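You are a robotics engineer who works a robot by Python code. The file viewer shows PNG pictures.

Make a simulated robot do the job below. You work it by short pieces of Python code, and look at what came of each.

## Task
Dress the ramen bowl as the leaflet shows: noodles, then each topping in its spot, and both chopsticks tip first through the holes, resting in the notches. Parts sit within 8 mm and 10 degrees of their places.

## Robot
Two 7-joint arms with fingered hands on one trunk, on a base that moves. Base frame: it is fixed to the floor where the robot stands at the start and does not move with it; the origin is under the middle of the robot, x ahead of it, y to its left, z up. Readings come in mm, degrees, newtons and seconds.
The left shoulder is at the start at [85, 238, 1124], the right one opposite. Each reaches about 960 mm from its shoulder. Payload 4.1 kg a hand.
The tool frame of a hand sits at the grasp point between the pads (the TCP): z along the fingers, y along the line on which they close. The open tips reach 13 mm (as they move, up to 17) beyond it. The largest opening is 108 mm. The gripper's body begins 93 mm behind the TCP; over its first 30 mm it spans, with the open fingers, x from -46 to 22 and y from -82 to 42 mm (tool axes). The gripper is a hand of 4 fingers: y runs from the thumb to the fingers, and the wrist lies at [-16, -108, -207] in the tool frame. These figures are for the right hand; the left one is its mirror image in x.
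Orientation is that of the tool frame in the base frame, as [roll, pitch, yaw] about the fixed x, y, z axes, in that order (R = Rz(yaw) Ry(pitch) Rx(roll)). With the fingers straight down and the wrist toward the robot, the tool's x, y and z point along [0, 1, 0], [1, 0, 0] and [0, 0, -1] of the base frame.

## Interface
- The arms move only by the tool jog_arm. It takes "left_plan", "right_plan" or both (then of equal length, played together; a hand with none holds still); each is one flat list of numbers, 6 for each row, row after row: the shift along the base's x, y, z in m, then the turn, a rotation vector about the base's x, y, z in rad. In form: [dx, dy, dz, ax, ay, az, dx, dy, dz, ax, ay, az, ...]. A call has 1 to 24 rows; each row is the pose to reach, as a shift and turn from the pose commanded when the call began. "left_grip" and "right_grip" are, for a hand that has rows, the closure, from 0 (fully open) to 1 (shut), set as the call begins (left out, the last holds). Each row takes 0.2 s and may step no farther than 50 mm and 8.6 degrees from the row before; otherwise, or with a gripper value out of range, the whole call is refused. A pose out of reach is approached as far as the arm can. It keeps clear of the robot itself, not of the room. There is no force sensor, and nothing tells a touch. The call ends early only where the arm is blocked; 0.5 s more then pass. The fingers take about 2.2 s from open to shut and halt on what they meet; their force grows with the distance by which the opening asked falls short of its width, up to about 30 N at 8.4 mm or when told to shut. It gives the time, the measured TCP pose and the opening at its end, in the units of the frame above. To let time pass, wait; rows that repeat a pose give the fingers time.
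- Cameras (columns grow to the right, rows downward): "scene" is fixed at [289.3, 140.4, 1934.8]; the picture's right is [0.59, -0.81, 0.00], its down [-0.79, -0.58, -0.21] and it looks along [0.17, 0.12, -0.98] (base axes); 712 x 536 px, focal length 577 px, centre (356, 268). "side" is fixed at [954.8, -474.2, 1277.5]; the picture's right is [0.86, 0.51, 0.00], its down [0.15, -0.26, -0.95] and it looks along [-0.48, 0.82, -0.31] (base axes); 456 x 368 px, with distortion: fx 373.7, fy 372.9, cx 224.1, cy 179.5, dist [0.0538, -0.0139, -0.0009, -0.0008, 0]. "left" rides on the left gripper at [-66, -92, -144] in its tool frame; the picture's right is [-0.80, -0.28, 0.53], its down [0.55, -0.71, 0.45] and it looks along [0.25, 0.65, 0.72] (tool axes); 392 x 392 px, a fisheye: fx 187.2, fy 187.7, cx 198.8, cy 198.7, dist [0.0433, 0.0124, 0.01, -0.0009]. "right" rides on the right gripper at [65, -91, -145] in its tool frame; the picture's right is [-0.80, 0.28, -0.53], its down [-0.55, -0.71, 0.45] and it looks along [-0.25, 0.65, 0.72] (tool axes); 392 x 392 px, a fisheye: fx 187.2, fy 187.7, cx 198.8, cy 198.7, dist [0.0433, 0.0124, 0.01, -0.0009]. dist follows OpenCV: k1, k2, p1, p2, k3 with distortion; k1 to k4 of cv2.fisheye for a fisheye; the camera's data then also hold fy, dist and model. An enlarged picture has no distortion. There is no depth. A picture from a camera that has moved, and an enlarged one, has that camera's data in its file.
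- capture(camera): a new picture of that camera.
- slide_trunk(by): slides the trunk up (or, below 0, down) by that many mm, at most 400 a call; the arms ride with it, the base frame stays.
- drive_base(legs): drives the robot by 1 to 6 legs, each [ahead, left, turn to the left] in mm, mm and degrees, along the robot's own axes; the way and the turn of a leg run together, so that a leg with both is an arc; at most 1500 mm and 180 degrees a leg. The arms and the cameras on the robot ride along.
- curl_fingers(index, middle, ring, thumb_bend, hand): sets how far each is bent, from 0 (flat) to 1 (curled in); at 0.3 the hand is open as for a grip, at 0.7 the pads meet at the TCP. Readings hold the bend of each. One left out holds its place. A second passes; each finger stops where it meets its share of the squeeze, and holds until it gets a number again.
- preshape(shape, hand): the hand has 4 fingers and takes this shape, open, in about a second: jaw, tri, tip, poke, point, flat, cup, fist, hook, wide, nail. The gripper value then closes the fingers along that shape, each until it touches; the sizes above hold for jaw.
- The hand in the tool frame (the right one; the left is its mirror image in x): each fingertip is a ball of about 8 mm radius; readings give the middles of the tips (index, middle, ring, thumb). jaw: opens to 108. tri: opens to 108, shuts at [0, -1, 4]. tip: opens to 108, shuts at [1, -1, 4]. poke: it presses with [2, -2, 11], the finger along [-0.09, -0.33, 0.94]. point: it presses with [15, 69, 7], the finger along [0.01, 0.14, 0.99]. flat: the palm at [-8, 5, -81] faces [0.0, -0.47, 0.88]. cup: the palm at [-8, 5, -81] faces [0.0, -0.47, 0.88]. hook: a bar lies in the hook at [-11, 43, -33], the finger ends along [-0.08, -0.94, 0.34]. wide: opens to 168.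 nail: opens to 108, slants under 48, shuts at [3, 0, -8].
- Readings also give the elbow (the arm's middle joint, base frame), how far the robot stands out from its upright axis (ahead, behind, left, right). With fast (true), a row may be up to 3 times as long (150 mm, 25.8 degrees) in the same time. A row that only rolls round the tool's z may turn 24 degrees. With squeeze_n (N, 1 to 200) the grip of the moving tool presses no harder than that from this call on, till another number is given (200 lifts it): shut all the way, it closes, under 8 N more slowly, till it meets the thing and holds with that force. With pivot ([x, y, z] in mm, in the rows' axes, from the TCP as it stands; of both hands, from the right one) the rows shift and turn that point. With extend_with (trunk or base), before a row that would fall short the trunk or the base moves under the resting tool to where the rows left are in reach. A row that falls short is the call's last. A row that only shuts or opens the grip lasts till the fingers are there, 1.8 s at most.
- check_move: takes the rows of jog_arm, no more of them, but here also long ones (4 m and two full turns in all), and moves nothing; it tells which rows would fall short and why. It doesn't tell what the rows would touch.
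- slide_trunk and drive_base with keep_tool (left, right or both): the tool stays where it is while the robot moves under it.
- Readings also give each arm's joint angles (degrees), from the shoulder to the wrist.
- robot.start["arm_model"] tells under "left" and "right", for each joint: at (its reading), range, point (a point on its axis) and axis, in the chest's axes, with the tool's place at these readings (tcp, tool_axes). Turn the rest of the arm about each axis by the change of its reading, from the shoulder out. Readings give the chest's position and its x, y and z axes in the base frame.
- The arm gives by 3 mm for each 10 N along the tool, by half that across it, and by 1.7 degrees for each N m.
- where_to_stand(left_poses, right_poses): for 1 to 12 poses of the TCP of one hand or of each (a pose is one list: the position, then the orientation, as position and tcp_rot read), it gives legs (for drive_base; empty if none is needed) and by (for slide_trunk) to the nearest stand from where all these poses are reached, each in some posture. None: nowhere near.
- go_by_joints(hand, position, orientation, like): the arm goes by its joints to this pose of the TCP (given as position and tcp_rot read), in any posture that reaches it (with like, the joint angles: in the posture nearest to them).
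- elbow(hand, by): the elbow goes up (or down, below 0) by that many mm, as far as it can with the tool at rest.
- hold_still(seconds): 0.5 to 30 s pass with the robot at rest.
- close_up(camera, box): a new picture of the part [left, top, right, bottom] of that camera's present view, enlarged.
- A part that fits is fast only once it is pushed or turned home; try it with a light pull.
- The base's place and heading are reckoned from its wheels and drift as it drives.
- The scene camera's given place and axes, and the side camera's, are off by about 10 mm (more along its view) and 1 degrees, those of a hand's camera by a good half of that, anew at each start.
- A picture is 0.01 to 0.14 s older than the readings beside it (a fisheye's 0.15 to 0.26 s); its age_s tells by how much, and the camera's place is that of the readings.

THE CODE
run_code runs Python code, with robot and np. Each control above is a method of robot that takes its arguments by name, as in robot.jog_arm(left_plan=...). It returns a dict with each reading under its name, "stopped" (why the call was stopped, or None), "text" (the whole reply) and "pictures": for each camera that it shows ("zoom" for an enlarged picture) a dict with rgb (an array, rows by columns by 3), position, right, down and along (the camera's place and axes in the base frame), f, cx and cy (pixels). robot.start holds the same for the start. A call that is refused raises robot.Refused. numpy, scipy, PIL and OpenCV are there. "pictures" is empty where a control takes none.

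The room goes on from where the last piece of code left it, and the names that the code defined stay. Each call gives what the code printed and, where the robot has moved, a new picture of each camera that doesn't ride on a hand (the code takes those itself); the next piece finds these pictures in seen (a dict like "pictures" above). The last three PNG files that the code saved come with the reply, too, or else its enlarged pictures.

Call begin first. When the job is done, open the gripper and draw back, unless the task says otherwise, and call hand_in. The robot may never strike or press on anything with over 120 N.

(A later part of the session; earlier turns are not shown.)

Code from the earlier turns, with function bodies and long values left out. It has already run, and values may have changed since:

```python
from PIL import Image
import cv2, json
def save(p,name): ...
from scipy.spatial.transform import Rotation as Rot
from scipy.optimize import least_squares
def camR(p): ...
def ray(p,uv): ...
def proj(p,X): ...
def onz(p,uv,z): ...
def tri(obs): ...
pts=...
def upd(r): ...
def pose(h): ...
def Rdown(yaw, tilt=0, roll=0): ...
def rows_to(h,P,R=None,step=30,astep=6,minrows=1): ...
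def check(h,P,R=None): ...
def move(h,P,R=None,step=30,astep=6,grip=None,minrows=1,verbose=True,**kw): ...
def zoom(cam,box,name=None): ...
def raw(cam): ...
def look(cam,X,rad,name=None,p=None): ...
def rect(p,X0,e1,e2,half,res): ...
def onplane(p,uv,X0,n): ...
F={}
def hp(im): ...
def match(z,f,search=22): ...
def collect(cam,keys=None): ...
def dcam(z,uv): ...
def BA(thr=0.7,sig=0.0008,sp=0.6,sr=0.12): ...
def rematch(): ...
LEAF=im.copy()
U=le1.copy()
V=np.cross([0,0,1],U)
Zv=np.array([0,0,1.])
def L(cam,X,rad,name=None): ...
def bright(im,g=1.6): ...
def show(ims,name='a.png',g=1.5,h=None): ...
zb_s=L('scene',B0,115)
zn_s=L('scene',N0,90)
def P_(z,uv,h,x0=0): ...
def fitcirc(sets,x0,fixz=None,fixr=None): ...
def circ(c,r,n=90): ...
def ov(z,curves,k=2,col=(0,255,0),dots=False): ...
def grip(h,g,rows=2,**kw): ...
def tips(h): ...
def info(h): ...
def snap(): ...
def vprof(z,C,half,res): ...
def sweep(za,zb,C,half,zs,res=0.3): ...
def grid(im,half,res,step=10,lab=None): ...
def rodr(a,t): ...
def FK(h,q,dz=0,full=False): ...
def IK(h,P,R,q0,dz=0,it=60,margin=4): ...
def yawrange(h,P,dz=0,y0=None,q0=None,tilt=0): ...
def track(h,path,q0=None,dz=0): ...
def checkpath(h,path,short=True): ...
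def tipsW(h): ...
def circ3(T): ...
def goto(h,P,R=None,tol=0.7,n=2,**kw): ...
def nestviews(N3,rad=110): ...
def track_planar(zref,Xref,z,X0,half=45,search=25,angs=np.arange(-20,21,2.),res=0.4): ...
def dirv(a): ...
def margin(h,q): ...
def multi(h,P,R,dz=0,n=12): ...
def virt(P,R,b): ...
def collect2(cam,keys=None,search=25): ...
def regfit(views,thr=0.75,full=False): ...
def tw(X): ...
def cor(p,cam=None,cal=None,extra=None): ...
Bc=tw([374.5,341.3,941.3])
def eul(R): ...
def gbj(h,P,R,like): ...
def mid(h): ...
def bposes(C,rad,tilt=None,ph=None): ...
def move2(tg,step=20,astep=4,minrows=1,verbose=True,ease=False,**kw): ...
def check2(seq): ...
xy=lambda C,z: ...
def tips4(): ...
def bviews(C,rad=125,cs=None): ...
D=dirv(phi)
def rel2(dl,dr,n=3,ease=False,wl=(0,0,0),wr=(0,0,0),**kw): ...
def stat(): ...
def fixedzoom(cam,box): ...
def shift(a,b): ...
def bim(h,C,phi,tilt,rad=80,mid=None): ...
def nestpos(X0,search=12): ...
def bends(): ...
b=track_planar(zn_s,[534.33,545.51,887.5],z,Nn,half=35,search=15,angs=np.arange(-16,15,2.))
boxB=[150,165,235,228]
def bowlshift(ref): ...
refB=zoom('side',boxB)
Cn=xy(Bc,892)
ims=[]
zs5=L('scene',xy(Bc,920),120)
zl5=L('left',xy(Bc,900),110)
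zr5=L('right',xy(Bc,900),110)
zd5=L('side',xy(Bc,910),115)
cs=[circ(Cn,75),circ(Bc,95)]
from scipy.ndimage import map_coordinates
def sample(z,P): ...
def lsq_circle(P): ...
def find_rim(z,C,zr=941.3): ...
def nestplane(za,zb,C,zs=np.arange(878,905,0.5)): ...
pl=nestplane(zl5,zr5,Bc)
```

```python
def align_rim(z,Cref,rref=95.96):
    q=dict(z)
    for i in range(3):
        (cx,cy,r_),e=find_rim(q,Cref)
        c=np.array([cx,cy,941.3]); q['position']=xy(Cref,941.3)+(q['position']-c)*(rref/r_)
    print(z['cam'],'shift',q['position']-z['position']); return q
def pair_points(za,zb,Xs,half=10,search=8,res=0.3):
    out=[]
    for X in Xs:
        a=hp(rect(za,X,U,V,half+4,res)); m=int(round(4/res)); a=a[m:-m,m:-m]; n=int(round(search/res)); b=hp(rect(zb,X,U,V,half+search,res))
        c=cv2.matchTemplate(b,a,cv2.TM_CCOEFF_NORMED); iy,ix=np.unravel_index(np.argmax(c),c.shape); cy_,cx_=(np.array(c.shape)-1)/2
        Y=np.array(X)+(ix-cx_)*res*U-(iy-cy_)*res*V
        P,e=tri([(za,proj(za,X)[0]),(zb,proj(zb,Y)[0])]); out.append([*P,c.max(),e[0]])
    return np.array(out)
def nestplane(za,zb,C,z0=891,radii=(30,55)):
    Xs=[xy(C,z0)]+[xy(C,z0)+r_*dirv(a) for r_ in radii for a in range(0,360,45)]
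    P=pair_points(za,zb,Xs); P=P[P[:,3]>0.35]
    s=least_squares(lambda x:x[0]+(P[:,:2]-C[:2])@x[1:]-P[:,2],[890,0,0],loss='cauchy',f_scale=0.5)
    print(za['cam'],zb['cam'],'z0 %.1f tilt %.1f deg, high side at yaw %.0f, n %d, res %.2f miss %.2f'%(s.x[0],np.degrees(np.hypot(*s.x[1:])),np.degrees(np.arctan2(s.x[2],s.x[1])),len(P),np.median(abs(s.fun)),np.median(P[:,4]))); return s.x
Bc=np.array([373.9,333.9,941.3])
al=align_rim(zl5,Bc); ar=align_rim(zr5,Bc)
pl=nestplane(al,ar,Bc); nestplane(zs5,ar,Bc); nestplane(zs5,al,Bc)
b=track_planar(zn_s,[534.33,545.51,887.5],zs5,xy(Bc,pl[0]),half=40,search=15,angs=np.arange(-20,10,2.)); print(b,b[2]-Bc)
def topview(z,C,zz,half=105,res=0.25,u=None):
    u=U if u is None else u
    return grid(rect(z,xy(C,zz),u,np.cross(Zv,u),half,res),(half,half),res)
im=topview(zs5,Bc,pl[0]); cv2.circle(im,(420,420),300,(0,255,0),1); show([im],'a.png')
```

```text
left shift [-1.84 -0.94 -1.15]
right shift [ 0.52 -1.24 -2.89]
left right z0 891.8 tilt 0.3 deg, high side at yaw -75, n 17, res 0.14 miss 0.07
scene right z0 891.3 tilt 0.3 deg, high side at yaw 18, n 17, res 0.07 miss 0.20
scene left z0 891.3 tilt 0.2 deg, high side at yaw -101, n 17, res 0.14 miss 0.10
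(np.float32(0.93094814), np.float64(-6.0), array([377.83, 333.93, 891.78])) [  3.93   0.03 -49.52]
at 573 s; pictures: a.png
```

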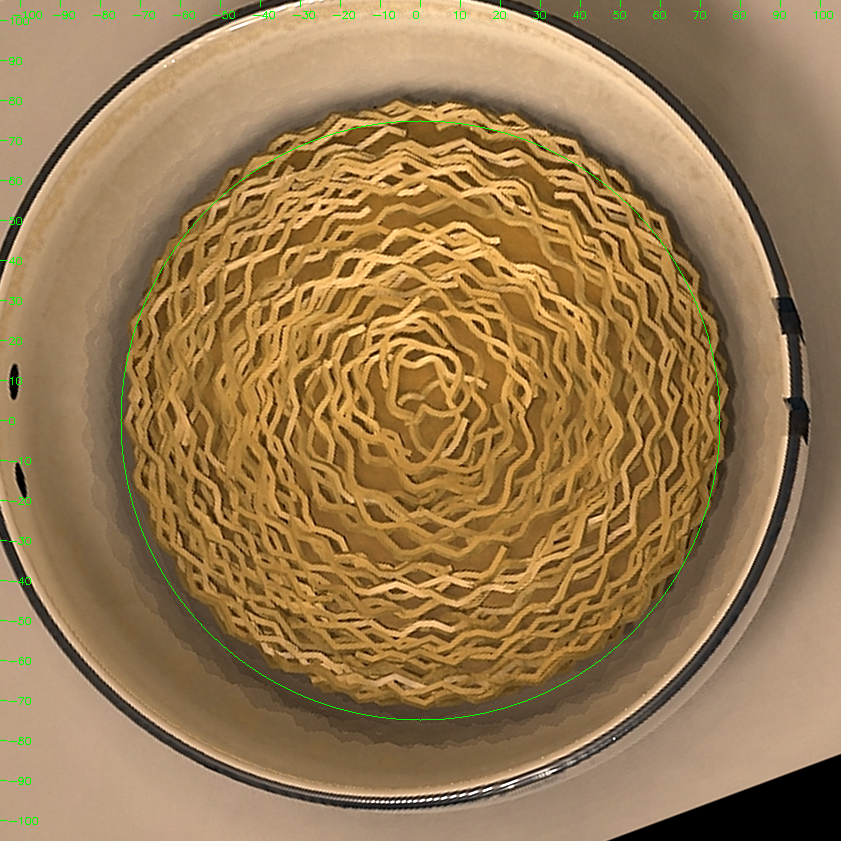

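```python
ZN=891.4
def blobs(z,C,zz,half,res,fn,u=None,amin=10):
    u=U if u is None else u; v=np.cross(Zv,u)
    im=rect(z,xy(C,zz),u,v,half,res).astype(np.float32); m=fn(im).astype(np.uint8)
    n,lab,st,cen=cv2.connectedComponentsWithStats(m); out=[]
    for i in range(1,n):
        if st[i,4]*res*res>=amin: out.append((xy(C,zz)+(cen[i,0]*res-half)*u-(cen[i,1]*res-half)*v,st[i,4]*res*res,lab==i))
    return out,im
def bowl_axis(z,C):
    o,im=blobs(z,C+92*dirv(111),923.5,24,0.1,lambda im:im.mean(2)<35,amin=5)
    H=[p for p,a,m in o if a<30 and np.linalg.norm((p-C)[:2])<97 and np.linalg.norm((p-C)[:2])>90]
    print('holes',np.round(H,1).tolist(),[round(a,1) for p,a,m in o])
    d=C-np.mean(H,0); return np.degrees(np.arctan2(d[1],d[0])),H
print(bowl_axis(zb_s,np.array([375.31,341.23,941.3]))[0]-0.2); AX,HH=bowl_axis(zs5,Bc); print(AX)
# spiral phases
def polar(im,c,rs,mask=None):
    th=np.radians(np.arange(0,360,2.)); R_,T_=np.meshgrid(rs,th,indexing='ij'); x=c[0]+R_*np.cos(T_); y=c[1]-R_*np.sin(T_)
    g=im.astype(np.float32)[...,1]; P=map_coordinates(g,[y,x],order=1); M=np.ones_like(P) if mask is None else map_coordinates(mask.astype(float),[y,x],order=0)
    mu=(P*M).sum(1,keepdims=True)/M.sum(1,keepdims=True); return (P-mu)*M
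def relrot(A,B):
    c=np.fft.ifft(np.fft.fft(B,axis=1)*np.conj(np.fft.fft(A,axis=1)),axis=1).real.sum(0)/np.linalg.norm(A)/np.linalg.norm(B); i=np.argmax(c); return ((i*2+180)%360-180),round(float(c[i]),2)
SC=0.1972
lm=np.ones(LEAF.shape[:2],bool); lm[540:585]=False; lm[660:705]=False
LC={'naruto':(711,621),'corn':(720,374),'porkA':(502,490),'porkB':(506,762),'mush':(729,871),'eggA':(930,505),'eggB':(930,739)}
def measure(k,z,X,zz):
    if k.startswith('pork'): fn=lambda im:(im[...,2]/(im[...,0]+1)>0.40)&(im[...,0]>75)
    im=rect(z,xy(X,zz),U,V,32,0.1); return im
move('right',[480,0,1150]); 
TS={k:L('scene',F[k]['X'],50) for k in pts}
off={'pork1':(2.1,-2.2),'pork2':(0.8,0),'naruto':(0.7,-0.6),'mush':(1.7,0.3),'corn':(0.5,0),'egg1':(-0.4,-1.8),'egg2':(-0.3,0.7)}
ims=[]
for k in pts:
    X=F[k]['X']+off[k][0]*U+off[k][1]*V; im=rect(TS[k],X,U,V,30,0.1)
    for tgt in LC:
        if tgt[:3]==k[:3] and k[:3] in('por','nar','mus'):
            rs_=np.arange(3,{'por':19,'nar':12.5,'mus':10}[k[:3]],0.25)
            A=polar(im,(300,300),rs_/0.1); B=polar(LEAF,LC[tgt],rs_/SC,lm)
            if k=='mush': A=abs(A);B=abs(B);A-=A.mean(1,keepdims=True);B-=B.mean(1,keepdims=True)
            print(k,'->',tgt,relrot(A,B))
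    im=im.copy(); r_={'por':250,'nar':175,'mus':175,'cor':180,'egg':200}[k[:3]]; cv2.circle(im,(300,300),r_,(0,255,0),1); cv2.circle(im,(300,300),3,(0,255,0),-1)
    ims.append(cv2.resize(im,(400,400)))
ims.append(ims[0]*0); Image.fromarray(bright(np.vstack([np.hstack(ims[:4]),np.hstack(ims[4:])]))).save('a.png')
```

```text
holes [[356.4, 432.9, 923.5], [333.7, 425.1, 923.5]] [np.float64(101.0), np.float64(14.1), np.float64(12.1)]
-71.18137521800033
holes [[354.7, 425.5, 923.5], [332.1, 417.7, 923.5]] [np.float64(100.9), np.float64(13.9), np.float64(11.8)]
-70.82011003284956
right at [ 481.4   -2.4 1152.1] err [ 1.4 -2.4  2.1] rot err  w 28.7 J [56.8, 97.4, -59.7, 100.6, -70.2, 80.2, -74.2]
pork1 -> porkA (np.int64(54), 0.88)
pork1 -> porkB (np.int64(122), 0.91)
pork2 -> porkA (np.int64(72), 0.88)
pork2 -> porkB (np.int64(140), 0.91)
mush -> mush (np.int64(60), 0.46)
naruto -> naruto (np.int64(-44), 0.69)
at 576 s; pictures: scene, side, a.png
```

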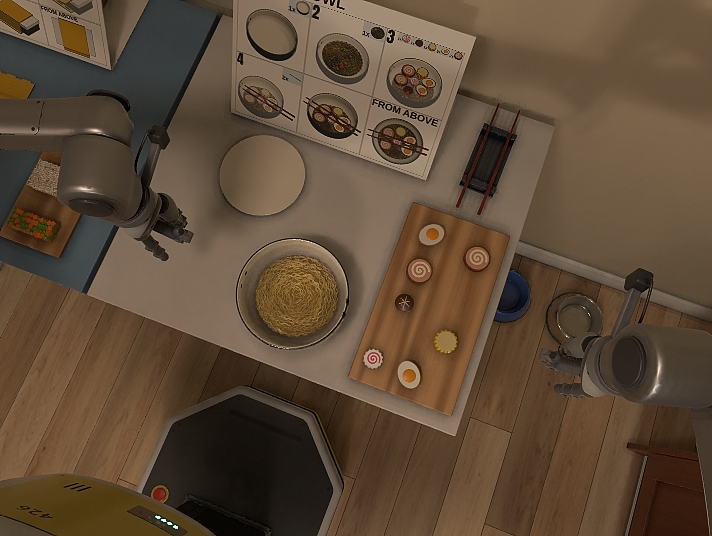

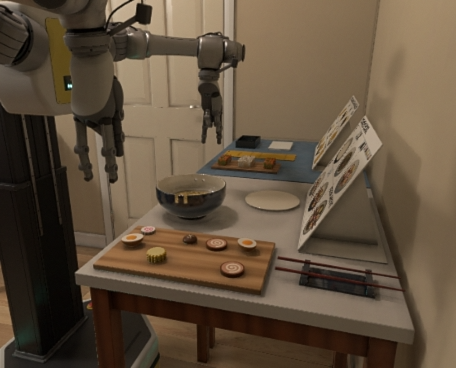

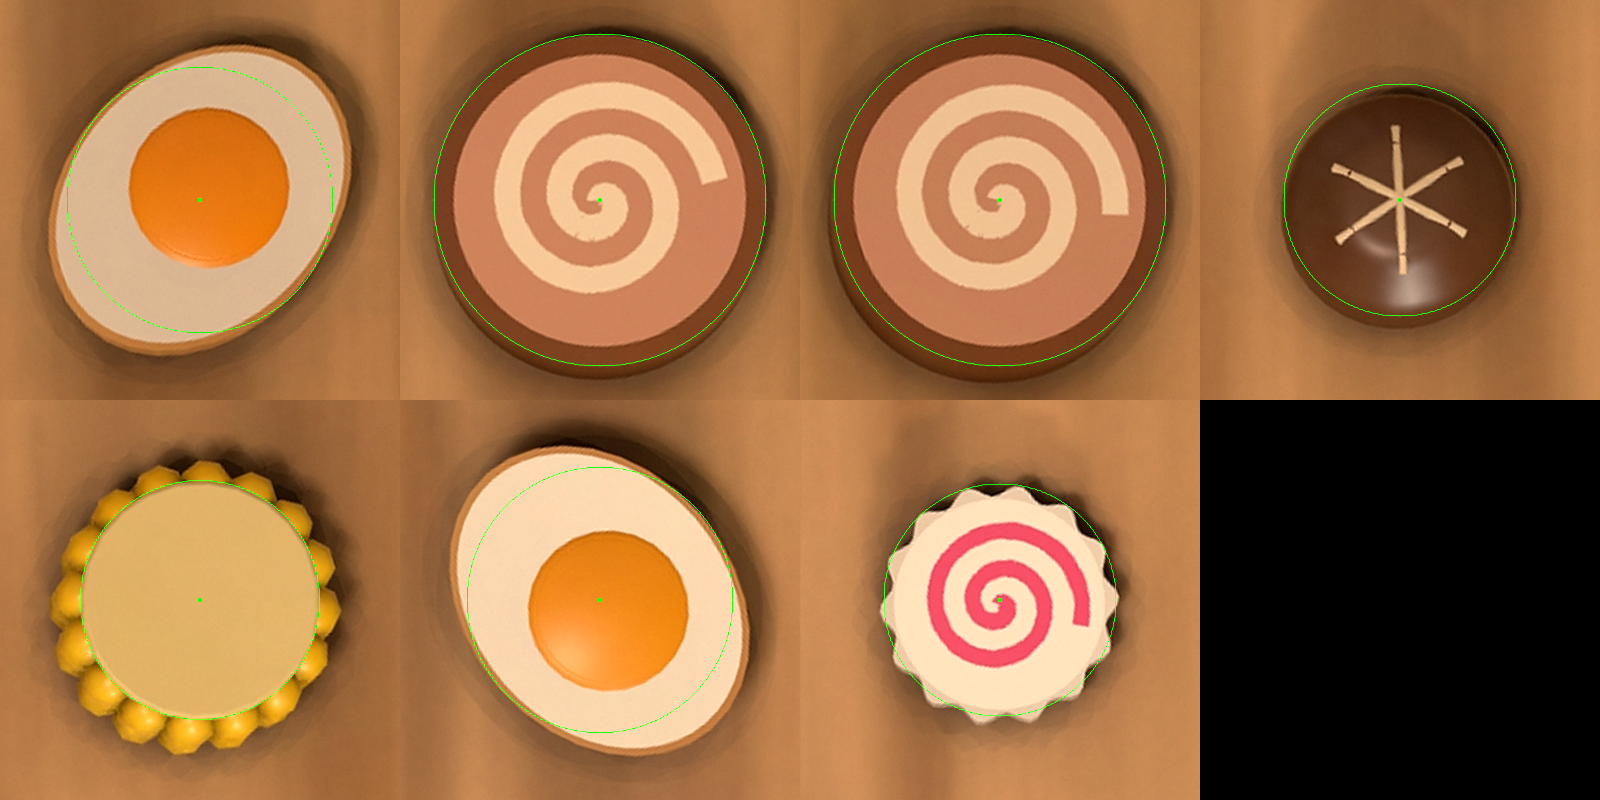

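```python
def egg_fit(im,c,res,mask=None,rmin=15,rmax=29):
    g=im.astype(np.float32)[...,2]; P=[]; rr=np.arange(rmin,rmax,0.05)/res
    for a in np.radians(np.arange(0,360,3)):
        x=c[0]+rr*np.cos(a); y=c[1]-rr*np.sin(a)
        if mask is not None and map_coordinates(mask.astype(float),[y,x],order=0).min()<1: continue
        v=cv2.GaussianBlur(map_coordinates(g,[y,x],order=1).reshape(-1,1),(0,0),4).ravel(); w=np.median(v[:20]); 
        i=np.argmax(v<0.62*w)
        if i>25: P.append([(x[i]-c[0])*res,-(y[i]-c[1])*res])
    P=np.array(P)
    def f(x):
        Q=(P-x[:2])@np.array([[np.cos(x[2]),-np.sin(x[2])],[np.sin(x[2]),np.cos(x[2])]]); return (np.hypot(Q[:,0]/x[3],Q[:,1]/x[4])-1)*20
    s=min((least_squares(f,[0,0,t,24,19],loss='cauchy',f_scale=0.3) for t in(-.8,0,.8)),key=lambda s:s.cost); x=s.x
    if x[3]<x[4]: x[2]+=np.pi/2; x[3],x[4]=x[4],x[3]
    return x[:2],(np.degrees(x[2])+90)%180-90,x[3:],np.median(abs(s.fun))
TP={k:F[k]['X']+off[k][0]*U+off[k][1]*V for k in pts}
for k in('egg1','egg2'): print(k,egg_fit(rect(TS[k],xy(TP[k],TP[k][2]-0.7),U,V,32,0.1),(320,320),0.1))
for k in('eggA','eggB'): print(k,egg_fit(LEAF,LC[k],SC,lm))
print({k:np.round([(v[0]-711)*SC,(621-v[1])*SC],1).tolist() for k,v in LC.items()})
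print({k:np.round(v,1).tolist() for k,v in TP.items()})
def yawset(h,P,fam,dz=0,tilt=0):
    q0={'A':[65,55,-70,105,-95,65,-100],'B':[65,55,-70,105,80,-80,0]}[fam]; y0={'A':0,'B':90}[fam] if h=='right' else {'A':30,'B':-60}[fam]
    return yawrange(h,P,dz,y0,q0,tilt)
for dz in(0,100):
  for fam in'AB':
    print(dz,fam,{n:yawset('right',P,fam,dz) for n,P in dict(bowl=xy(Bc,900),bowlhi=xy(Bc,975),pork1=TP['pork1'],pork2=TP['pork2'],egg1=TP['egg1'],egg2=TP['egg2'],nar=TP['naruto']).items()})
```

```text
egg1 (array([-0.01,  0.59]), np.float64(46.10709335636329), array([24.36, 19.04]), np.float64(0.01589353780633962))
egg2 (array([-0.02, -0.1 ]), np.float64(-48.879876593883345), array([24.37, 19.08]), np.float64(0.015124736747491596))
eggA (array([-0.1 , -0.46]), np.float64(30.108050544575846), array([23.88, 18.77]), np.float64(0.03503658828150957))
eggB (array([-0.03, -0.04]), np.float64(-28.279576298548932), array([23.85, 18.32]), np.float64(0.02739088626900088))
{'naruto': [0.0, 0.0], 'corn': [1.8, 48.7], 'porkA': [-41.2, 25.8], 'porkB': [-40.4, -27.8], 'mush': [3.5, -49.3], 'eggA': [43.2, 22.9], 'eggB': [43.2, -23.3]}
{'egg1': [619.2, 198.0, 883.1], 'pork1': [551.7, 178.0, 872.9], 'pork2': [634.6, 102.7, 873.1], 'mush': [484.8, 166.3, 878.9], 'corn': [469.3, 64.9, 880.5], 'egg2': [380.5, 86.4, 882.7], 'naruto': [367.6, 154.8, 872.5]}
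0 A {'bowl': [-250, 150], 'bowlhi': [-250, 150], 'pork1': [-250, 100], 'pork2': [-140, 30], 'egg1': [-130, 40], 'egg2': [-250, 80], 'nar': [-250, 0]}
0 B {'bowl': [-40, 330], 'bowlhi': [-30, 290], 'pork1': [-80, 240], 'pork2': [-110, 150], 'egg1': [-100, 160], 'egg2': [-80, 300], 'nar': [-70, 310]}
100 A {'bowl': [-250, 30], 'bowlhi': [-250, 150], 'pork1': [-250, 110], 'pork2': [-110, 100], 'egg1': [-100, 100], 'egg2': None, 'nar': None}
100 B {'bowl': [-60, 320], 'bowlhi': [-40, 330], 'pork1': [-150, 220], 'pork2': [-110, 110], 'egg1': [-110, 120], 'egg2': [-100, 300], 'nar': [-90, 320]}
at 576 s; pictures: none, as the robot has not moved
```

```python
TG={'naruto':(0,0),'corn':(1.8,48.7),'porkA':(-41.2,25.8),'porkB':(-40.4,-27.8),'mush':(3.5,-49.3),'eggA':(43.2,22.6),'eggB':(43.2,-23.3)}
EANG={'eggA':30.,'eggB':-28.3}
def surf(k):
    P=[];t=np.radians(np.arange(0,360,5.)); 
    if k[:3]=='egg':
        for h in np.arange(2,19.1,1.):
            s=np.sqrt(1-((19-h)/21)**2); Q=np.c_[25.2*s*np.cos(t),20*s*np.sin(t),np.full_like(t,h)]; P.append(Q)
        for s in(.2,.4,.6,.8,.9): P.append(np.c_[25.2*s*np.cos(t),20*s*np.sin(t),np.full_like(t,19)])
        P=Rot.from_euler('z',EANG[k],degrees=True).apply(np.vstack(P))
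    elif k=='mush':
        for h in np.arange(1,15.6,1.): r_=17.5*np.sqrt(max(0.01,1-((h-6.5)/9)**2)); P.append(np.c_[r_*np.cos(t),r_*np.sin(t),np.full_like(t,h)])
        P=np.vstack(P)
    else:
        r_,H={'por':(25,9),'nar':(17.8,9),'cor':(21,17)}[k[:3]]
        for h in np.arange(1,H+.1,1.): P.append(np.c_[r_*np.cos(t),r_*np.sin(t),np.full_like(t,h)])
        for s in(.2,.4,.6,.8,.9): P.append(np.c_[r_*s*np.cos(t),r_*s*np.sin(t),np.full_like(t,H)])
        P=np.vstack(P)
    return P+[*TG[k],0]
from scipy.spatial import cKDTree
KD={k:cKDTree(surf(k)) for k in TG}
GH={'por':9,'nar':9,'cor':12.5,'mus':9,'egg':17}
def halfw(k,yaw):
    if k[:3]=='egg': a=np.radians(yaw-EANG[k]); return 1/np.hypot(np.cos(a)/25.2,np.sin(a)/20)
    return {'por':25,'nar':17.8,'cor':21,'mus':17.5}[k[:3]]
def handpts(hw):
    y=hw+8; s=(32.5-y)  # closing from the 49 mm opening
    ch=[([0,y,0],[0,y+6+.25*s,16],8.5),([0,y+6+.25*s,16],[3,44-.45*s,43],9.5),([3,44-.45*s,43],[9,33,85],10),
        ([-1,-y,0],[-1,-y-8-.2*s,20],8.5),([-1,-y-8-.2*s,20],[0,-49+.5*s,59],10.5),
        ([-10,27,32],[-9,-3,36],10),([-28,25,39],[-27,-5,44],10),([-10,27,32],[-10,28,85],10),([-28,25,39],[-29,25,85],10)]
    P=[];Rr=[]
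    for a,b,r_ in ch:
        for f in np.linspace(0,1,5): P.append(np.array(a)*(1-f)+np.array(b)*f); Rr.append(8 if (f==0 and a[2]==0) else r_)
    return np.array(P,float),np.array(Rr)
def wallr(h): return np.interp(h,[0,5,10,15,20],[87,90.5,93,94.5,95])
def clearance(k,yaw,dh=0,op=2):
    P,Rr=handpts(halfw(k,yaw)+op); a=np.radians(yaw); ey=np.array([np.cos(a),np.sin(a)]); ex=np.array([-np.sin(a),np.cos(a)])
    W=np.c_[np.array(TG[k])+P[:,:1]*ex+P[:,1:2]*ey,P[:,2]+GH[k[:3]]+dh]; rad=np.hypot(W[:,0],W[:,1])
    cw=np.where(W[:,2]<50,wallr(W[:,2]-3)-rad,np.hypot(W[:,2]-50,np.maximum(95-rad,0)))-Rr
    out={'wall':cw.min()}
    for o in TG:
        if o!=k: out[o]=(KD[o].query(W)[0]-Rr).min()
    return out
yaws=np.arange(-180,180,5); names=list(TG)
CL={(k,dh):[clearance(k,y,dh) for y in yaws] for k in names for dh in(0,3)}
def allowed(k,y): return k[:3]!='egg' or abs((y-EANG[k])%180-90)<=20
import functools,itertools
def solve(dh):
    @functools.lru_cache(None)
    def best1(k,done):
        v=[min([c['wall']]+[c[o] for o in done]) if allowed(k,y) else -99 for y,c in zip(yaws,CL[(k,dh)])]; i=int(np.argmax(v)); return v[i],yaws[i]
    res=[]
    for o in itertools.permutations(names):
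        b=[best1(k,frozenset(o[:i])) for i,k in enumerate(o)]; v=sorted(min(x[0],6) for x in b); res.append((v[0]+.3*v[1]+.1*v[2],o,b))
    res.sort(key=lambda r:-r[0]); seen=set()
    for s,o,b in res:
        key=tuple(sorted((k,int(x[1])) for k,x in zip(o,b)))
        if key in seen: continue
        seen.add(key); print(dh,[(k,round(float(x[0]),1),int(x[1])) for k,x in zip(o,b)])
        if len(seen)>4: break
solve(0);solve(3)
```

```text
0 [('naruto', 41.0, -125), ('corn', 17.8, -5), ('porkA', 7.3, -105), ('porkB', 8.2, -40), ('mush', 7.0, 30), ('eggA', 6.3, -80), ('eggB', 0.5, 50)]
0 [('naruto', 41.0, -125), ('eggA', 19.0, -65), ('corn', 8.2, -165), ('porkA', 7.3, -105), ('porkB', 8.2, -40), ('mush', 7.0, 30), ('eggB', 0.5, 50)]
0 [('corn', 17.8, -5), ('naruto', 26.8, -5), ('porkA', 7.3, -105), ('porkB', 8.2, -40), ('mush', 7.0, 30), ('eggA', 6.3, -80), ('eggB', 0.5, 50)]
0 [('corn', 17.8, -5), ('porkA', 7.3, -105), ('naruto', 11.2, 30), ('porkB', 8.2, -40), ('mush', 7.0, 30), ('eggA', 6.3, -80), ('eggB', 0.5, 50)]
0 [('corn', 17.8, -5), ('eggA', 6.3, -80), ('naruto', 12.4, -35), ('porkA', 7.3, -105), ('porkB', 8.2, -40), ('mush', 7.0, 30), ('eggB', 0.5, 50)]
3 [('naruto', 41.6, -180), ('corn', 18.2, -5), ('porkA', 7.3, -105), ('porkB', 8.3, -40), ('mush', 7.1, 30), ('eggA', 6.6, -80), ('eggB', 1.8, 50)]
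3 [('naruto', 41.6, -180), ('porkA', 16.0, 55), ('corn', 6.6, -25), ('porkB', 8.3, -40), ('mush', 7.1, 30), ('eggA', 6.6, -80), ('eggB', 1.8, 50)]
3 [('naruto', 41.6, -180), ('porkB', 16.3, 125), ('porkA', 7.9, 40), ('corn', 6.6, -25), ('mush', 7.1, 30), ('eggA', 6.6, -80), ('eggB', 1.8, 50)]
3 [('naruto', 41.6, -180), ('mush', 18.2, -180), ('porkB', 8.1, 110), ('porkA', 7.9, 40), ('corn', 6.6, -25), ('eggA', 6.6, -80), ('eggB', 1.8, 50)]
3 [('naruto', 41.6, -180), ('eggA', 19.8, -65), ('corn', 8.8, 20), ('porkA', 7.3, -105), ('porkB', 8.3, -40), ('mush', 7.1, 30), ('eggB', 1.8, 50)]
at 576 s; pictures: none, as the robot has not moved
```

```python
p,R=pose('left'); move('left',p+110*D+[0,0,10],R)
for h in('left','right'): upd(robot.jog_arm(**{h+'_plan':[0.]*6},squeeze_n=200))
for shp,t in(('flat',3.5),('jaw',3),('tip',3.5)):
    upd(robot.preshape(shape=shp,hand='right')); upd(robot.hold_still(seconds=t)); info('right')
move('right',[470,30,1190])
P=np.array([470,60,1150.]);R=Rdown(90); q,ok=IK('right',P,R,[65,55,-70,105,80,-80,0]); print(q,ok)
gbj('right',P,R,q)
order=['corn','eggA','eggB','porkA','naruto','porkB','mush']
for i,k in enumerate(order):
    print(k,{int(y):round(float(v),1) for y,c in zip(yaws,CL[(k,0)]) for v in [min([c['wall']]+[c[o] for o in order[:i]])] if allowed(k,y) and v>(-1.5 if k=='eggB' else 4)})
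```

```text
left at [ 326.8  568.7 1089.4] err [2.87 0.85 1.3 ] rot err [0. 0. 0.] w 28.4 J [64.6, 75.6, -64.9, 115.6, -84.8, 76.6, -36.5]
right flat w 103.5 bend [0.01, 0.0, 0.0, 0.7] tips [[12.3, 102.7, -26.3], [-12.6, 114.8, -20.7], [-34.7, 105.1, -25.8], [14.1, 54.9, -29.7]]
right jaw w 104.8 bend [0.3, 0.3, 0.3, 0.32] tips [[9.7, 60.7, 4.3], [-9.3, 61.1, 4.0], [-27.9, 62.8, 0.5], [-6.6, -60.9, 1.5]]
right tip w 103.0 bend [0.32, 0.93, 0.95, 0.32] tips [[0.3, 55.1, 4.3], [-8.8, -4.0, -51.5], [-27.5, -7.4, -60.4], [-6.6, -60.9, 1.5]]
right at [ 468.7   29.2 1190.8] err [-1.3 -0.8  0.8] rot err  w 103.0 J [61.3, 96.2, -57.1, 103.7, -69.6, 85.2, -67.6]
[ 52.25  93.43 -45.23 122.89 121.22 -58.51 -37.89] True
right at [469.5, 61.1, 1150.0] [179.9, 0.0, -179.9] J [49.6, 93.9, -42.1, 123.5, 121.5, -58.7, -38.1] elbow [232.4, -282.9, 1382.1]
corn {-180: 4.9, -175: 6.4, -170: 8.0, -165: 9.7, -160: 7.5, -155: 5.4, -30: 5.6, -25: 7.8, -20: 10.1, -15: 12.5, -10: 15.1, -5: 17.8, 0: 16.9, 5: 14.4, 10: 12.0, 15: 9.7, 20: 7.6, 25: 5.7}
eggA {-80: 6.3}
eggB {-135: 3.1, -130: 0.5, 45: 2.0, 50: 1.2, 55: -1.4}
porkA {-110: 4.1, -105: 7.3, -100: 5.4, 75: 6.2, 80: 5.6}
naruto {}
porkB {-45: 5.5, -40: 8.2, -35: 5.8, 135: 4.5, 140: 7.5, 145: 5.9}
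mush {}
at 597 s; pictures: scene, side
```

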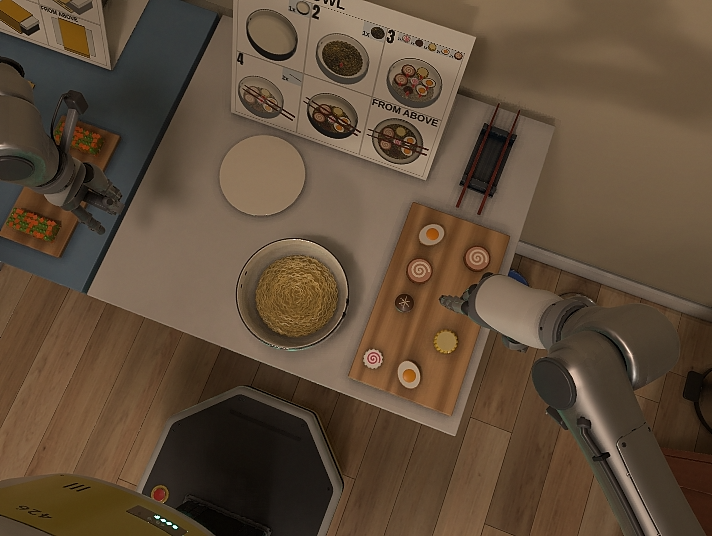

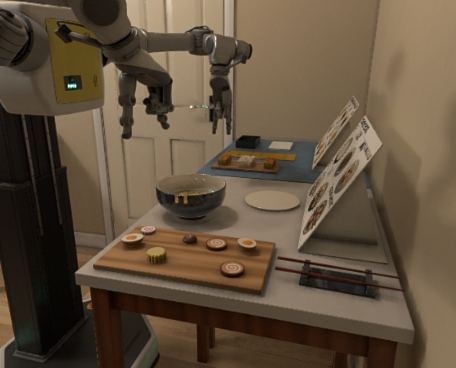

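```python
def wy(y): return (y+AX+30)%360-30
def solve2(dh=0,top=6):
    @functools.lru_cache(None)
    def best1(k,done):
        v=np.array([min([c['wall']]+[c[o] for o in done]) for c in CL[(k,dh)]]); v=np.minimum(v,np.minimum(np.roll(v,1),np.roll(v,-1))+2)
        v=np.array([x if allowed(k,y) and -25<=wy(y)<=190 else -99 for x,y in zip(v,yaws)]); i=int(np.argmax(v)); return v[i],yaws[i]
    res=[]
    for o in itertools.permutations(names):
        b=[best1(k,frozenset(o[:i])) for i,k in enumerate(o)]; v=sorted(min(x[0],9) for x in b); res.append((v[0]+.5*v[1]+.3*v[2]+.1*sum(v[3:]),o,b))
    res.sort(key=lambda r:-r[0]); seen=set()
    for s,o,b in res:
        key=tuple(sorted((k,int(x[1])) for k,x in zip(o,b)))
        if key in seen: continue
        seen.add(key); print([(k,round(float(x[0]),1),int(x[1]),int(wy(x[1]))) for k,x in zip(o,b)])
        if len(seen)>=top: break
solve2()
```

```text
[('naruto', 41.0, -125, 164), ('eggA', 10.6, 135, 64), ('corn', 7.4, -160, 129), ('porkA', 6.1, -105, 184), ('porkB', 6.5, 140, 69), ('mush', 6.0, -150, 139), ('eggB', 0.5, 50, -20)]
[('eggA', 10.6, 135, 64), ('naruto', 19.4, 125, 54), ('corn', 7.4, -160, 129), ('porkA', 6.1, -105, 184), ('porkB', 6.5, 140, 69), ('mush', 6.0, -150, 139), ('eggB', 0.5, 50, -20)]
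[('eggA', 10.6, 135, 64), ('corn', 7.4, -160, 129), ('naruto', 11.0, 145, 74), ('porkA', 6.1, -105, 184), ('porkB', 6.5, 140, 69), ('mush', 6.0, -150, 139), ('eggB', 0.5, 50, -20)]
[('naruto', 41.0, -125, 164), ('corn', 9.5, -165, 124), ('porkA', 6.1, -105, 184), ('porkB', 6.5, 140, 69), ('mush', 6.0, -150, 139), ('eggA', 2.9, 105, 34), ('eggB', 0.5, 50, -20)]
[('corn', 9.5, -165, 124), ('naruto', 23.0, -180, 109), ('porkA', 6.1, -105, 184), ('porkB', 6.5, 140, 69), ('mush', 6.0, -150, 139), ('eggA', 2.9, 105, 34), ('eggB', 0.5, 50, -20)]
[('corn', 9.5, -165, 124), ('porkA', 6.1, -105, 184), ('naruto', 9.9, -150, 139), ('porkB', 6.5, 140, 69), ('mush', 6.0, -150, 139), ('eggA', 2.9, 105, 34), ('eggB', 0.5, 50, -20)]
at 597 s; pictures: none, as the robot has not moved
```

```python
def mkref(z,X,rad,res=0.4,u=None,ell=None):
    a=np.arange(-rad,rad+1e-6,res);A,B=np.meshgrid(a,a); m=np.hypot(A,B)<=rad
    if ell is not None:
        t=np.radians(ell[0]); m=np.hypot((A*np.cos(t)+B*np.sin(t))/ell[1],(-A*np.sin(t)+B*np.cos(t))/ell[2])<=1
    Q=np.c_[A[m],B[m],np.zeros(m.sum())]   # base axes
    v=feat(z,np.array(X)+Q,res); return dict(Q=Q,v=v,res=res,X=np.array(X,float))
def feat(z,P,res,blur=1.0):
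    uv=proj(z,P); pp=np.linalg.norm(proj(z,P[:1]+[res,0,0])-uv[:1])*0.5+np.linalg.norm(proj(z,P[:1]+[0,res,0])-uv[:1])*0.5
    key=('g',round(float(pp*blur),1))
    if key not in z: 
        g=np.asarray(z['rgb']).astype(np.float32); z[key]=cv2.GaussianBlur(np.log(g[...,1]*0.6+g[...,2]*0.4+8),(0,0),max(0.3,key[1]))
    return map_coordinates(z[key],[uv[:,1],uv[:,0]],order=1,cval=np.nan)
def locate(z,ref,X0,yaw0=0,freez=True,search=6,angs=(0,),verbose=True):
    Q=ref['Q']; v0=ref['v']; ok0=~np.isnan(v0); res=ref['res']; X0=np.array(X0,float)
    def ncc(X,yaw,sub):
        v=feat(z,X+Rot.from_euler('z',yaw,degrees=True).apply(Q[sub]),res); m=~np.isnan(v)&ok0[sub]
        if m.mean()<0.4: return -1
        a=v[m]-v[m].mean();b=v0[sub][m]-v0[sub][m].mean(); return a@b/np.sqrt((a@a)*(b@b)+1e-9)
    sub=np.random.default_rng(0).choice(len(Q),min(len(Q),700),replace=False); g=np.arange(-search,search+.1,1.0)
    s,X1,y1=max(((ncc(X0+[a,b,0],yaw0+t,sub),X0+[a,b,0],yaw0+t) for a in g for b in g for t in angs),key=lambda t:t[0])
    d=X1-z['position']; d/=-d[2]
    def f(x,full=False):
        X=X1+[x[0],x[1],0]-(d*x[3] if freez else 0); v=feat(z,X+Rot.from_euler('z',y1+x[2],degrees=True).apply(Q),res); m=~np.isnan(v)&ok0
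        if full: return X,y1+x[2]
        r=np.where(m,(v-np.nanmean(v))*x[4]+x[5]+x[6]*Q[:,0]/50+x[7]*Q[:,1]/50-(v0-np.nanmean(v0)),0); return np.r_[r,x[3]*0.02,x[2]*0.002]
    o=least_squares(lambda x:f(x-10),np.array([0,0,0,0,1,0,0,0.])+10,loss='cauchy',f_scale=0.06,diff_step=2e-3,max_nfev=40)
    X,yaw=f(o.x-10,True); sc_=ncc(X,yaw,np.arange(len(Q)))
    if verbose: print('  locate',z['cam'],X,'d',X-X0,'yaw %.1f ncc %.2f'%(yaw,sc_))
    return X,yaw,sc_
TP['egg1']=TP['egg1']+0.6*V
for k in('egg1','egg2'): TP[k][2]=882.3
RR={'por':23.5,'nar':15,'cor':19,'mus':12,'egg':25}
REF={k:mkref(TS[k],TP[k],RR[k[:3]],0.3,ell=({'egg1':46.1,'egg2':-48.9}[k]-74.9,24.9,19.6) if k[:3]=='egg' else None) for k in TP}
NC=np.array([377.9,333.9,ZN]); REF['nest']=mkref(zs5,NC,62,0.6)
def width2g(w): return float(np.clip(0.55+(48.0-w)*0.35/37.1,0,1))
grip('right',0.97,squeeze_n=200); info('right')
print(checkpath('right',[(xy(Bc,1000),Rdown(90)),(xy(Bc,895),Rdown(90))]))
move('right',xy(Bc,1000),Rdown(90)); goto('right',xy(Bc,925)+[8,0,0],Rdown(90),step=15); upd(robot.hold_still(seconds=0.5))
zr=L('right',NC,80); locate(zr,REF['nest'],NC); zl=L('left',NC,100); locate(zl,REF['nest'],NC)
cs=[circ(NC,75),circ(Bc,96)]+[[t] for t in tipsW('right')]
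show([ov(zr,cs),ov(zl,cs)],'a.png')
```

```text
right tip w 3.4 bend [0.68, 0.93, 0.95, 0.69] tips [[0.5, 9.2, 3.6], [-9.8, -4.4, -49.9], [-26.3, -8.5, -58.4], [0.5, -10.0, 3.7]]
every row is in reach
right at [ 374.6  333.5 1001.7] err [ 0.7 -0.4  1.7] rot err [ 0.1 -0.1  0.1] w 3.4 J [50.8, 51.0, -63.9, 133.6, 59.0, -58.9, 13.9]
right at [382.  332.9 924.4] err [ 0.1 -1.  -0.6] rot err [ 0.2 -0.3  0.4] w 3.4 J [44.6, 48.2, -67.9, 126.4, 52.7, -53.5, 8.2]
  locate right [378.21 333.63 892.67] d [ 0.31 -0.27  1.27] yaw 0.0 ncc 0.48
  locate left [379.7  336.34 891.22] d [ 1.8   2.44 -0.18] yaw 0.1 ncc 0.36
at 609 s; pictures: scene, side, a.png
```

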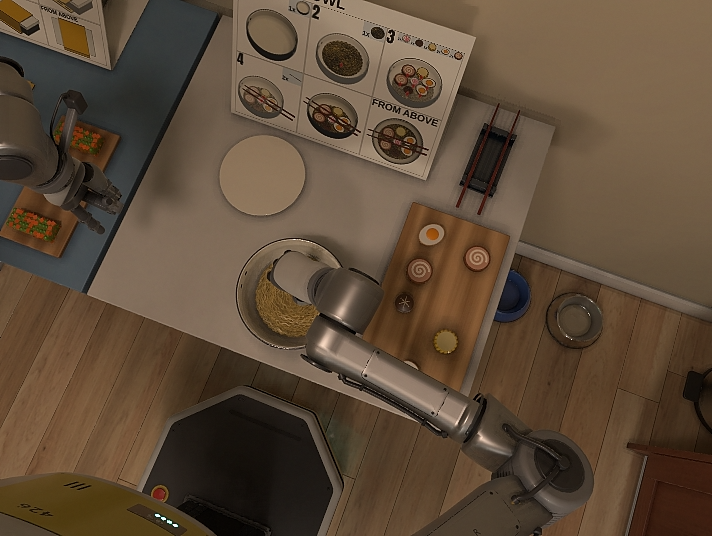

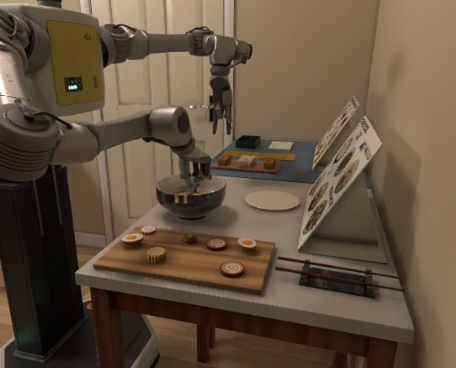

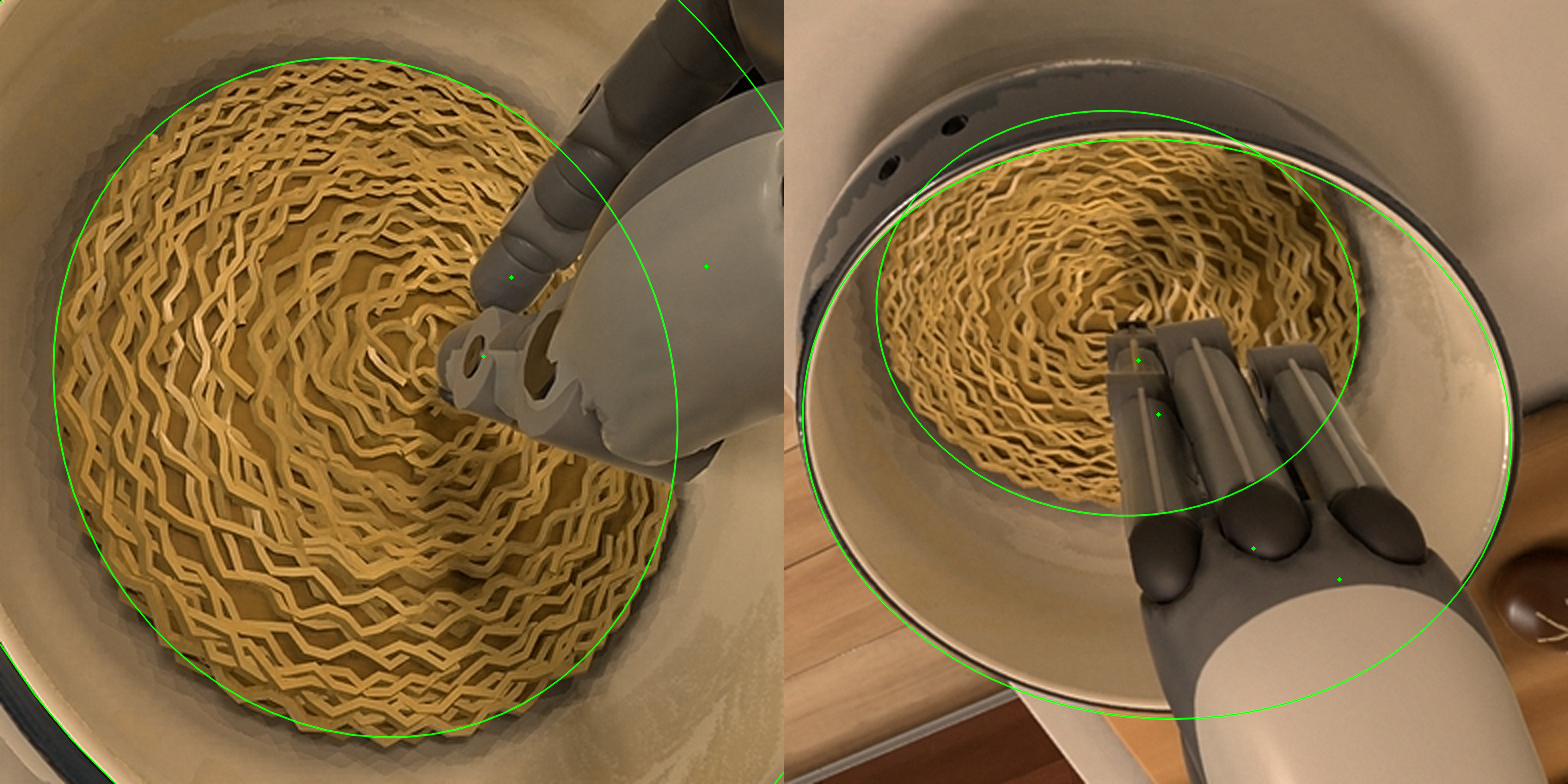

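```python
def rel(h,d,n=2,w=(0,0,0),**kw):
    return upd(robot.jog_arm(**{h+'_plan':[float(x) for i in range(1,n+1) for x in np.r_[np.array(d)/1000*i/n,np.array(w)*i/n]]},**kw))
print(checkpath('right',[(xy(Bc,925),Rdown(175)),(xy(Bc,900),Rdown(175))]))
move('right',xy(Bc,930)+[8,0,0],Rdown(175),astep=5); goto('right',xy(Bc,907)+[8,0,0],Rdown(175),step=6)
def obs_left():
    zl=L('left',NC,110); X,y,s=locate(zl,REF['nest'],NC+[1.8,2.4,-0.2],freez=False,verbose=False); (cx,cy,r_),e=find_rim(zl,Bc+[2,2,0]); print('   nest',X[:2],'yaw %.1f'%y,'rim',np.round([cx,cy,r_],1),'rel',X[:2]-[cx,cy],'tcp',pose('right')[0],'tips',tips('right')[[0,3],1:].ravel())
obs_left()
for i in range(3): rel('right',[0,0,-2.5]); obs_left()
for i in range(3): rel('right',[-2,0,0]); obs_left()
```

```text
every row is in reach
right at [383.1 334.1 929.7] err [ 1.2  0.2 -0.3] rot err [-0.12 -0.19 -0.2 ] w 3.4 J [65.5, 35.5, -72.4, 101.0, 109.0, -83.0, -87.2]
right at [381.7 333.1 907.7] err [-0.2 -0.8  0.7] rot err [0.11 0.09 0.2 ] w 3.5 J [64.1, 34.4, -74.1, 99.0, 107.7, -81.9, -89.5]
   nest [380.11 334.85] yaw 0.2 rim [375.8 334.7  96. ] rel [4.34 0.15] tcp [381.7 333.1 907.7] tips [  9.2   3.6 -10.4   2.2]
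   nest [380.18 334.91] yaw 0.2 rim [375.8 334.7  96. ] rel [4.36 0.2 ] tcp [381.6 333.2 907.8] tips [  9.3   5.5 -11.2   3.2]
   nest [379.83 335.21] yaw 0.1 rim [375.5 334.9  96.1] rel [4.37 0.28] tcp [381.3 333.2 907.7] tips [  8.1   5.5 -11.2   3.2]
   nest [379.82 334.86] yaw 0.1 rim [375.4 334.5  96.2] rel [4.37 0.32] tcp [381.3 332.3 906.3] tips [  8.1   5.5 -11.2   3.2]
   nest [379.87 335.36] yaw 0.2 rim [375.6 335.1  96.1] rel [4.29 0.3 ] tcp [381.3 332.3 906.1] tips [ 9.3  3.4 -9.3  3.5]
   nest [379.8  335.24] yaw 0.1 rim [375.6 335.1  96. ] rel [4.16 0.18] tcp [379.6 332.7 906.9] tips [  8.    4.4 -11.5   3.7]
   nest [379.49 335.15] yaw -0.1 rim [375.4 335.   96.1] rel [4.07 0.18] tcp [378.  332.9 906.2] tips [  6.9   3.7 -11.2   3.1]
at 620 s; pictures: scene, side, 1047_zoom.png, 1050_zoom.png, 1053_zoom.png
```

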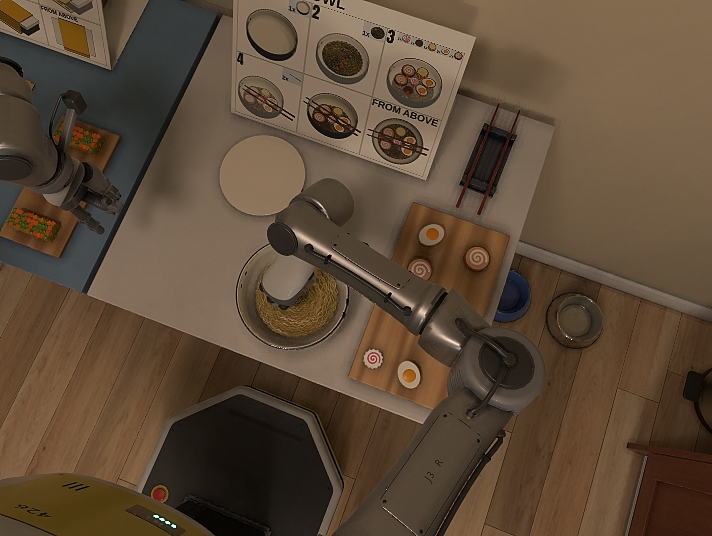

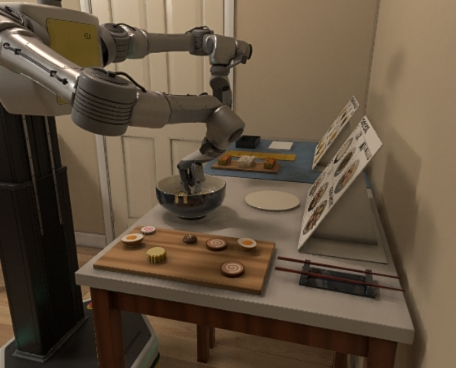

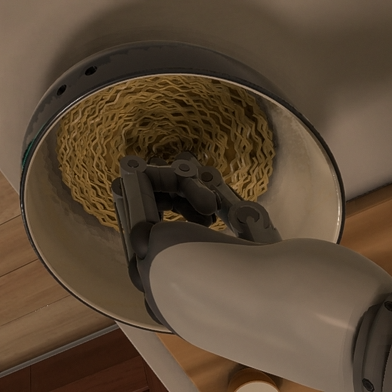

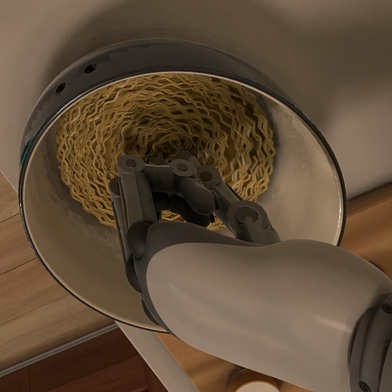

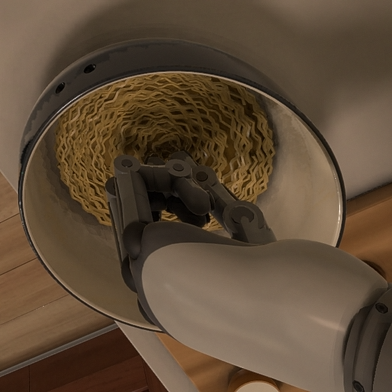

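```python
rel('right',[0,0,3.5]); obs_left()
for i in range(4): rel('right',[-2,0,0]); obs_left()
```

```text
nest [379.3  334.67] yaw -0.1 rim [375.3 334.6  96.2] rel [3.96 0.1 ] tcp [374.2 333.  905.6] tips [ 8.9  4.6 -7.2  2. ]
   nest [378.85 337.41] yaw -0.2 rim [375.  337.8  95.2] rel [ 3.86 -0.43] tcp [372.9 332.5 906.5] tips [ 6.8  2.  -7.8  3. ]
   nest [378.65 337.08] yaw -0.2 rim [374.8 337.4  95.3] rel [ 3.86 -0.37] tcp [371.3 332.3 906.4] tips [  7.    4.6 -10.3   2.8]
   nest [378.56 337.02] yaw -0.1 rim [374.7 337.3  95.4] rel [ 3.83 -0.27] tcp [370.  334.2 907.2] tips [ 10.2   4.8 -11.7   4. ]
   nest [378.62 337.41] yaw -0.0 rim [374.8 337.7  95.3] rel [ 3.79 -0.28] tcp [368.8 331.6 907.7] tips [ 10.    3.9 -11.5   2.6]
at 625 s; pictures: scene, side, 1063_zoom.png, 1066_zoom.png, 1069_zoom.png
```

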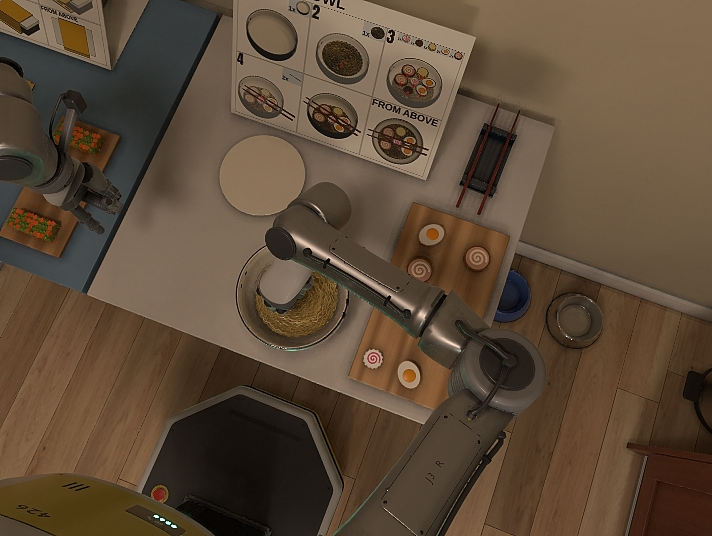

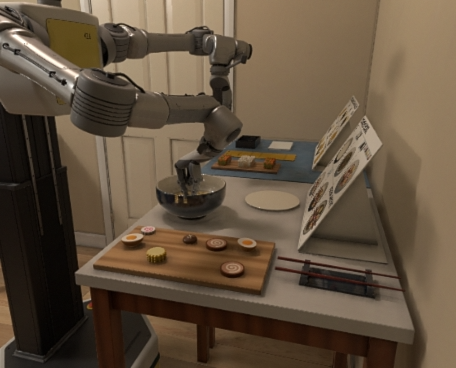

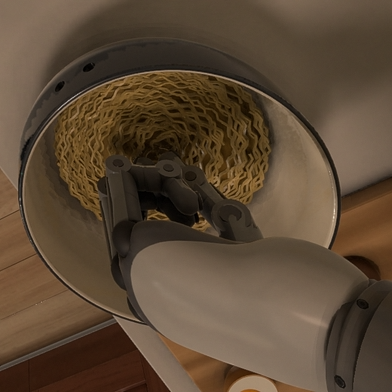

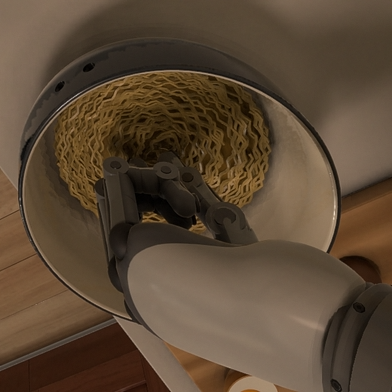

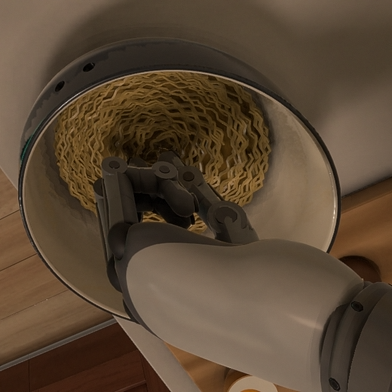

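```python
rel('right',[0,0,16],n=3); grip('right',width2g(85)); info('right')
goto('right',xy(Bc,912)+[8,0,0],Rdown(175),step=6); obs_left()
for i in range(5): rel('right',[0,0,-2]); obs_left()
```

```text
right tip w 86.2 bend [0.38, 0.93, 0.95, 0.39] tips [[0.2, 51.1, 5.0], [-9.5, -4.1, -50.5], [-27.1, -8.7, -59.8], [-5.6, -50.7, 2.8]]
right at [382.6 334.  911.6] err [ 0.7  0.1 -0.4] rot err [ 0.08 -0.21  0.2 ] w 86.2 J [64.0, 34.5, -73.3, 99.6, 107.4, -82.4, -88.8]
   nest [378.43 336.99] yaw -0.1 rim [374.6 337.4  95.3] rel [ 3.82 -0.42] tcp [382.6 334.  911.6] tips [ 51.1   5.  -50.7   2.8]
   nest [378.69 336.87] yaw -0.1 rim [374.9 337.2  95.4] rel [ 3.81 -0.35] tcp [381.9 335.  909. ] tips [ 51.1   5.  -50.7   2.8]
   nest [378.55 337.03] yaw -0.1 rim [374.7 337.4  95.3] rel [ 3.8  -0.33] tcp [380.8 334.4 908.3] tips [ 51.1   5.  -50.7   2.8]
   nest [378.52 336.89] yaw -0.1 rim [374.7 337.3  95.3] rel [ 3.82 -0.42] tcp [383.2 334.3 906.6] tips [ 51.1   5.  -50.7   2.8]
   nest [378.12 336.81] yaw 0.0 rim [374.7 337.3  95.3] rel [ 3.42 -0.49] tcp [382.8 334.  906.1] tips [ 51.1   5.  -50.7   2.8]
   nest [378.12 337.1 ] yaw -0.1 rim [374.8 337.3  95.4] rel [ 3.37 -0.21] tcp [380.9 334.  905.4] tips [ 51.4   2.8 -50.7   2.8]
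at 633 s; pictures: scene, side, 1086_zoom.png, 1089_zoom.png, 1092_zoom.png
```

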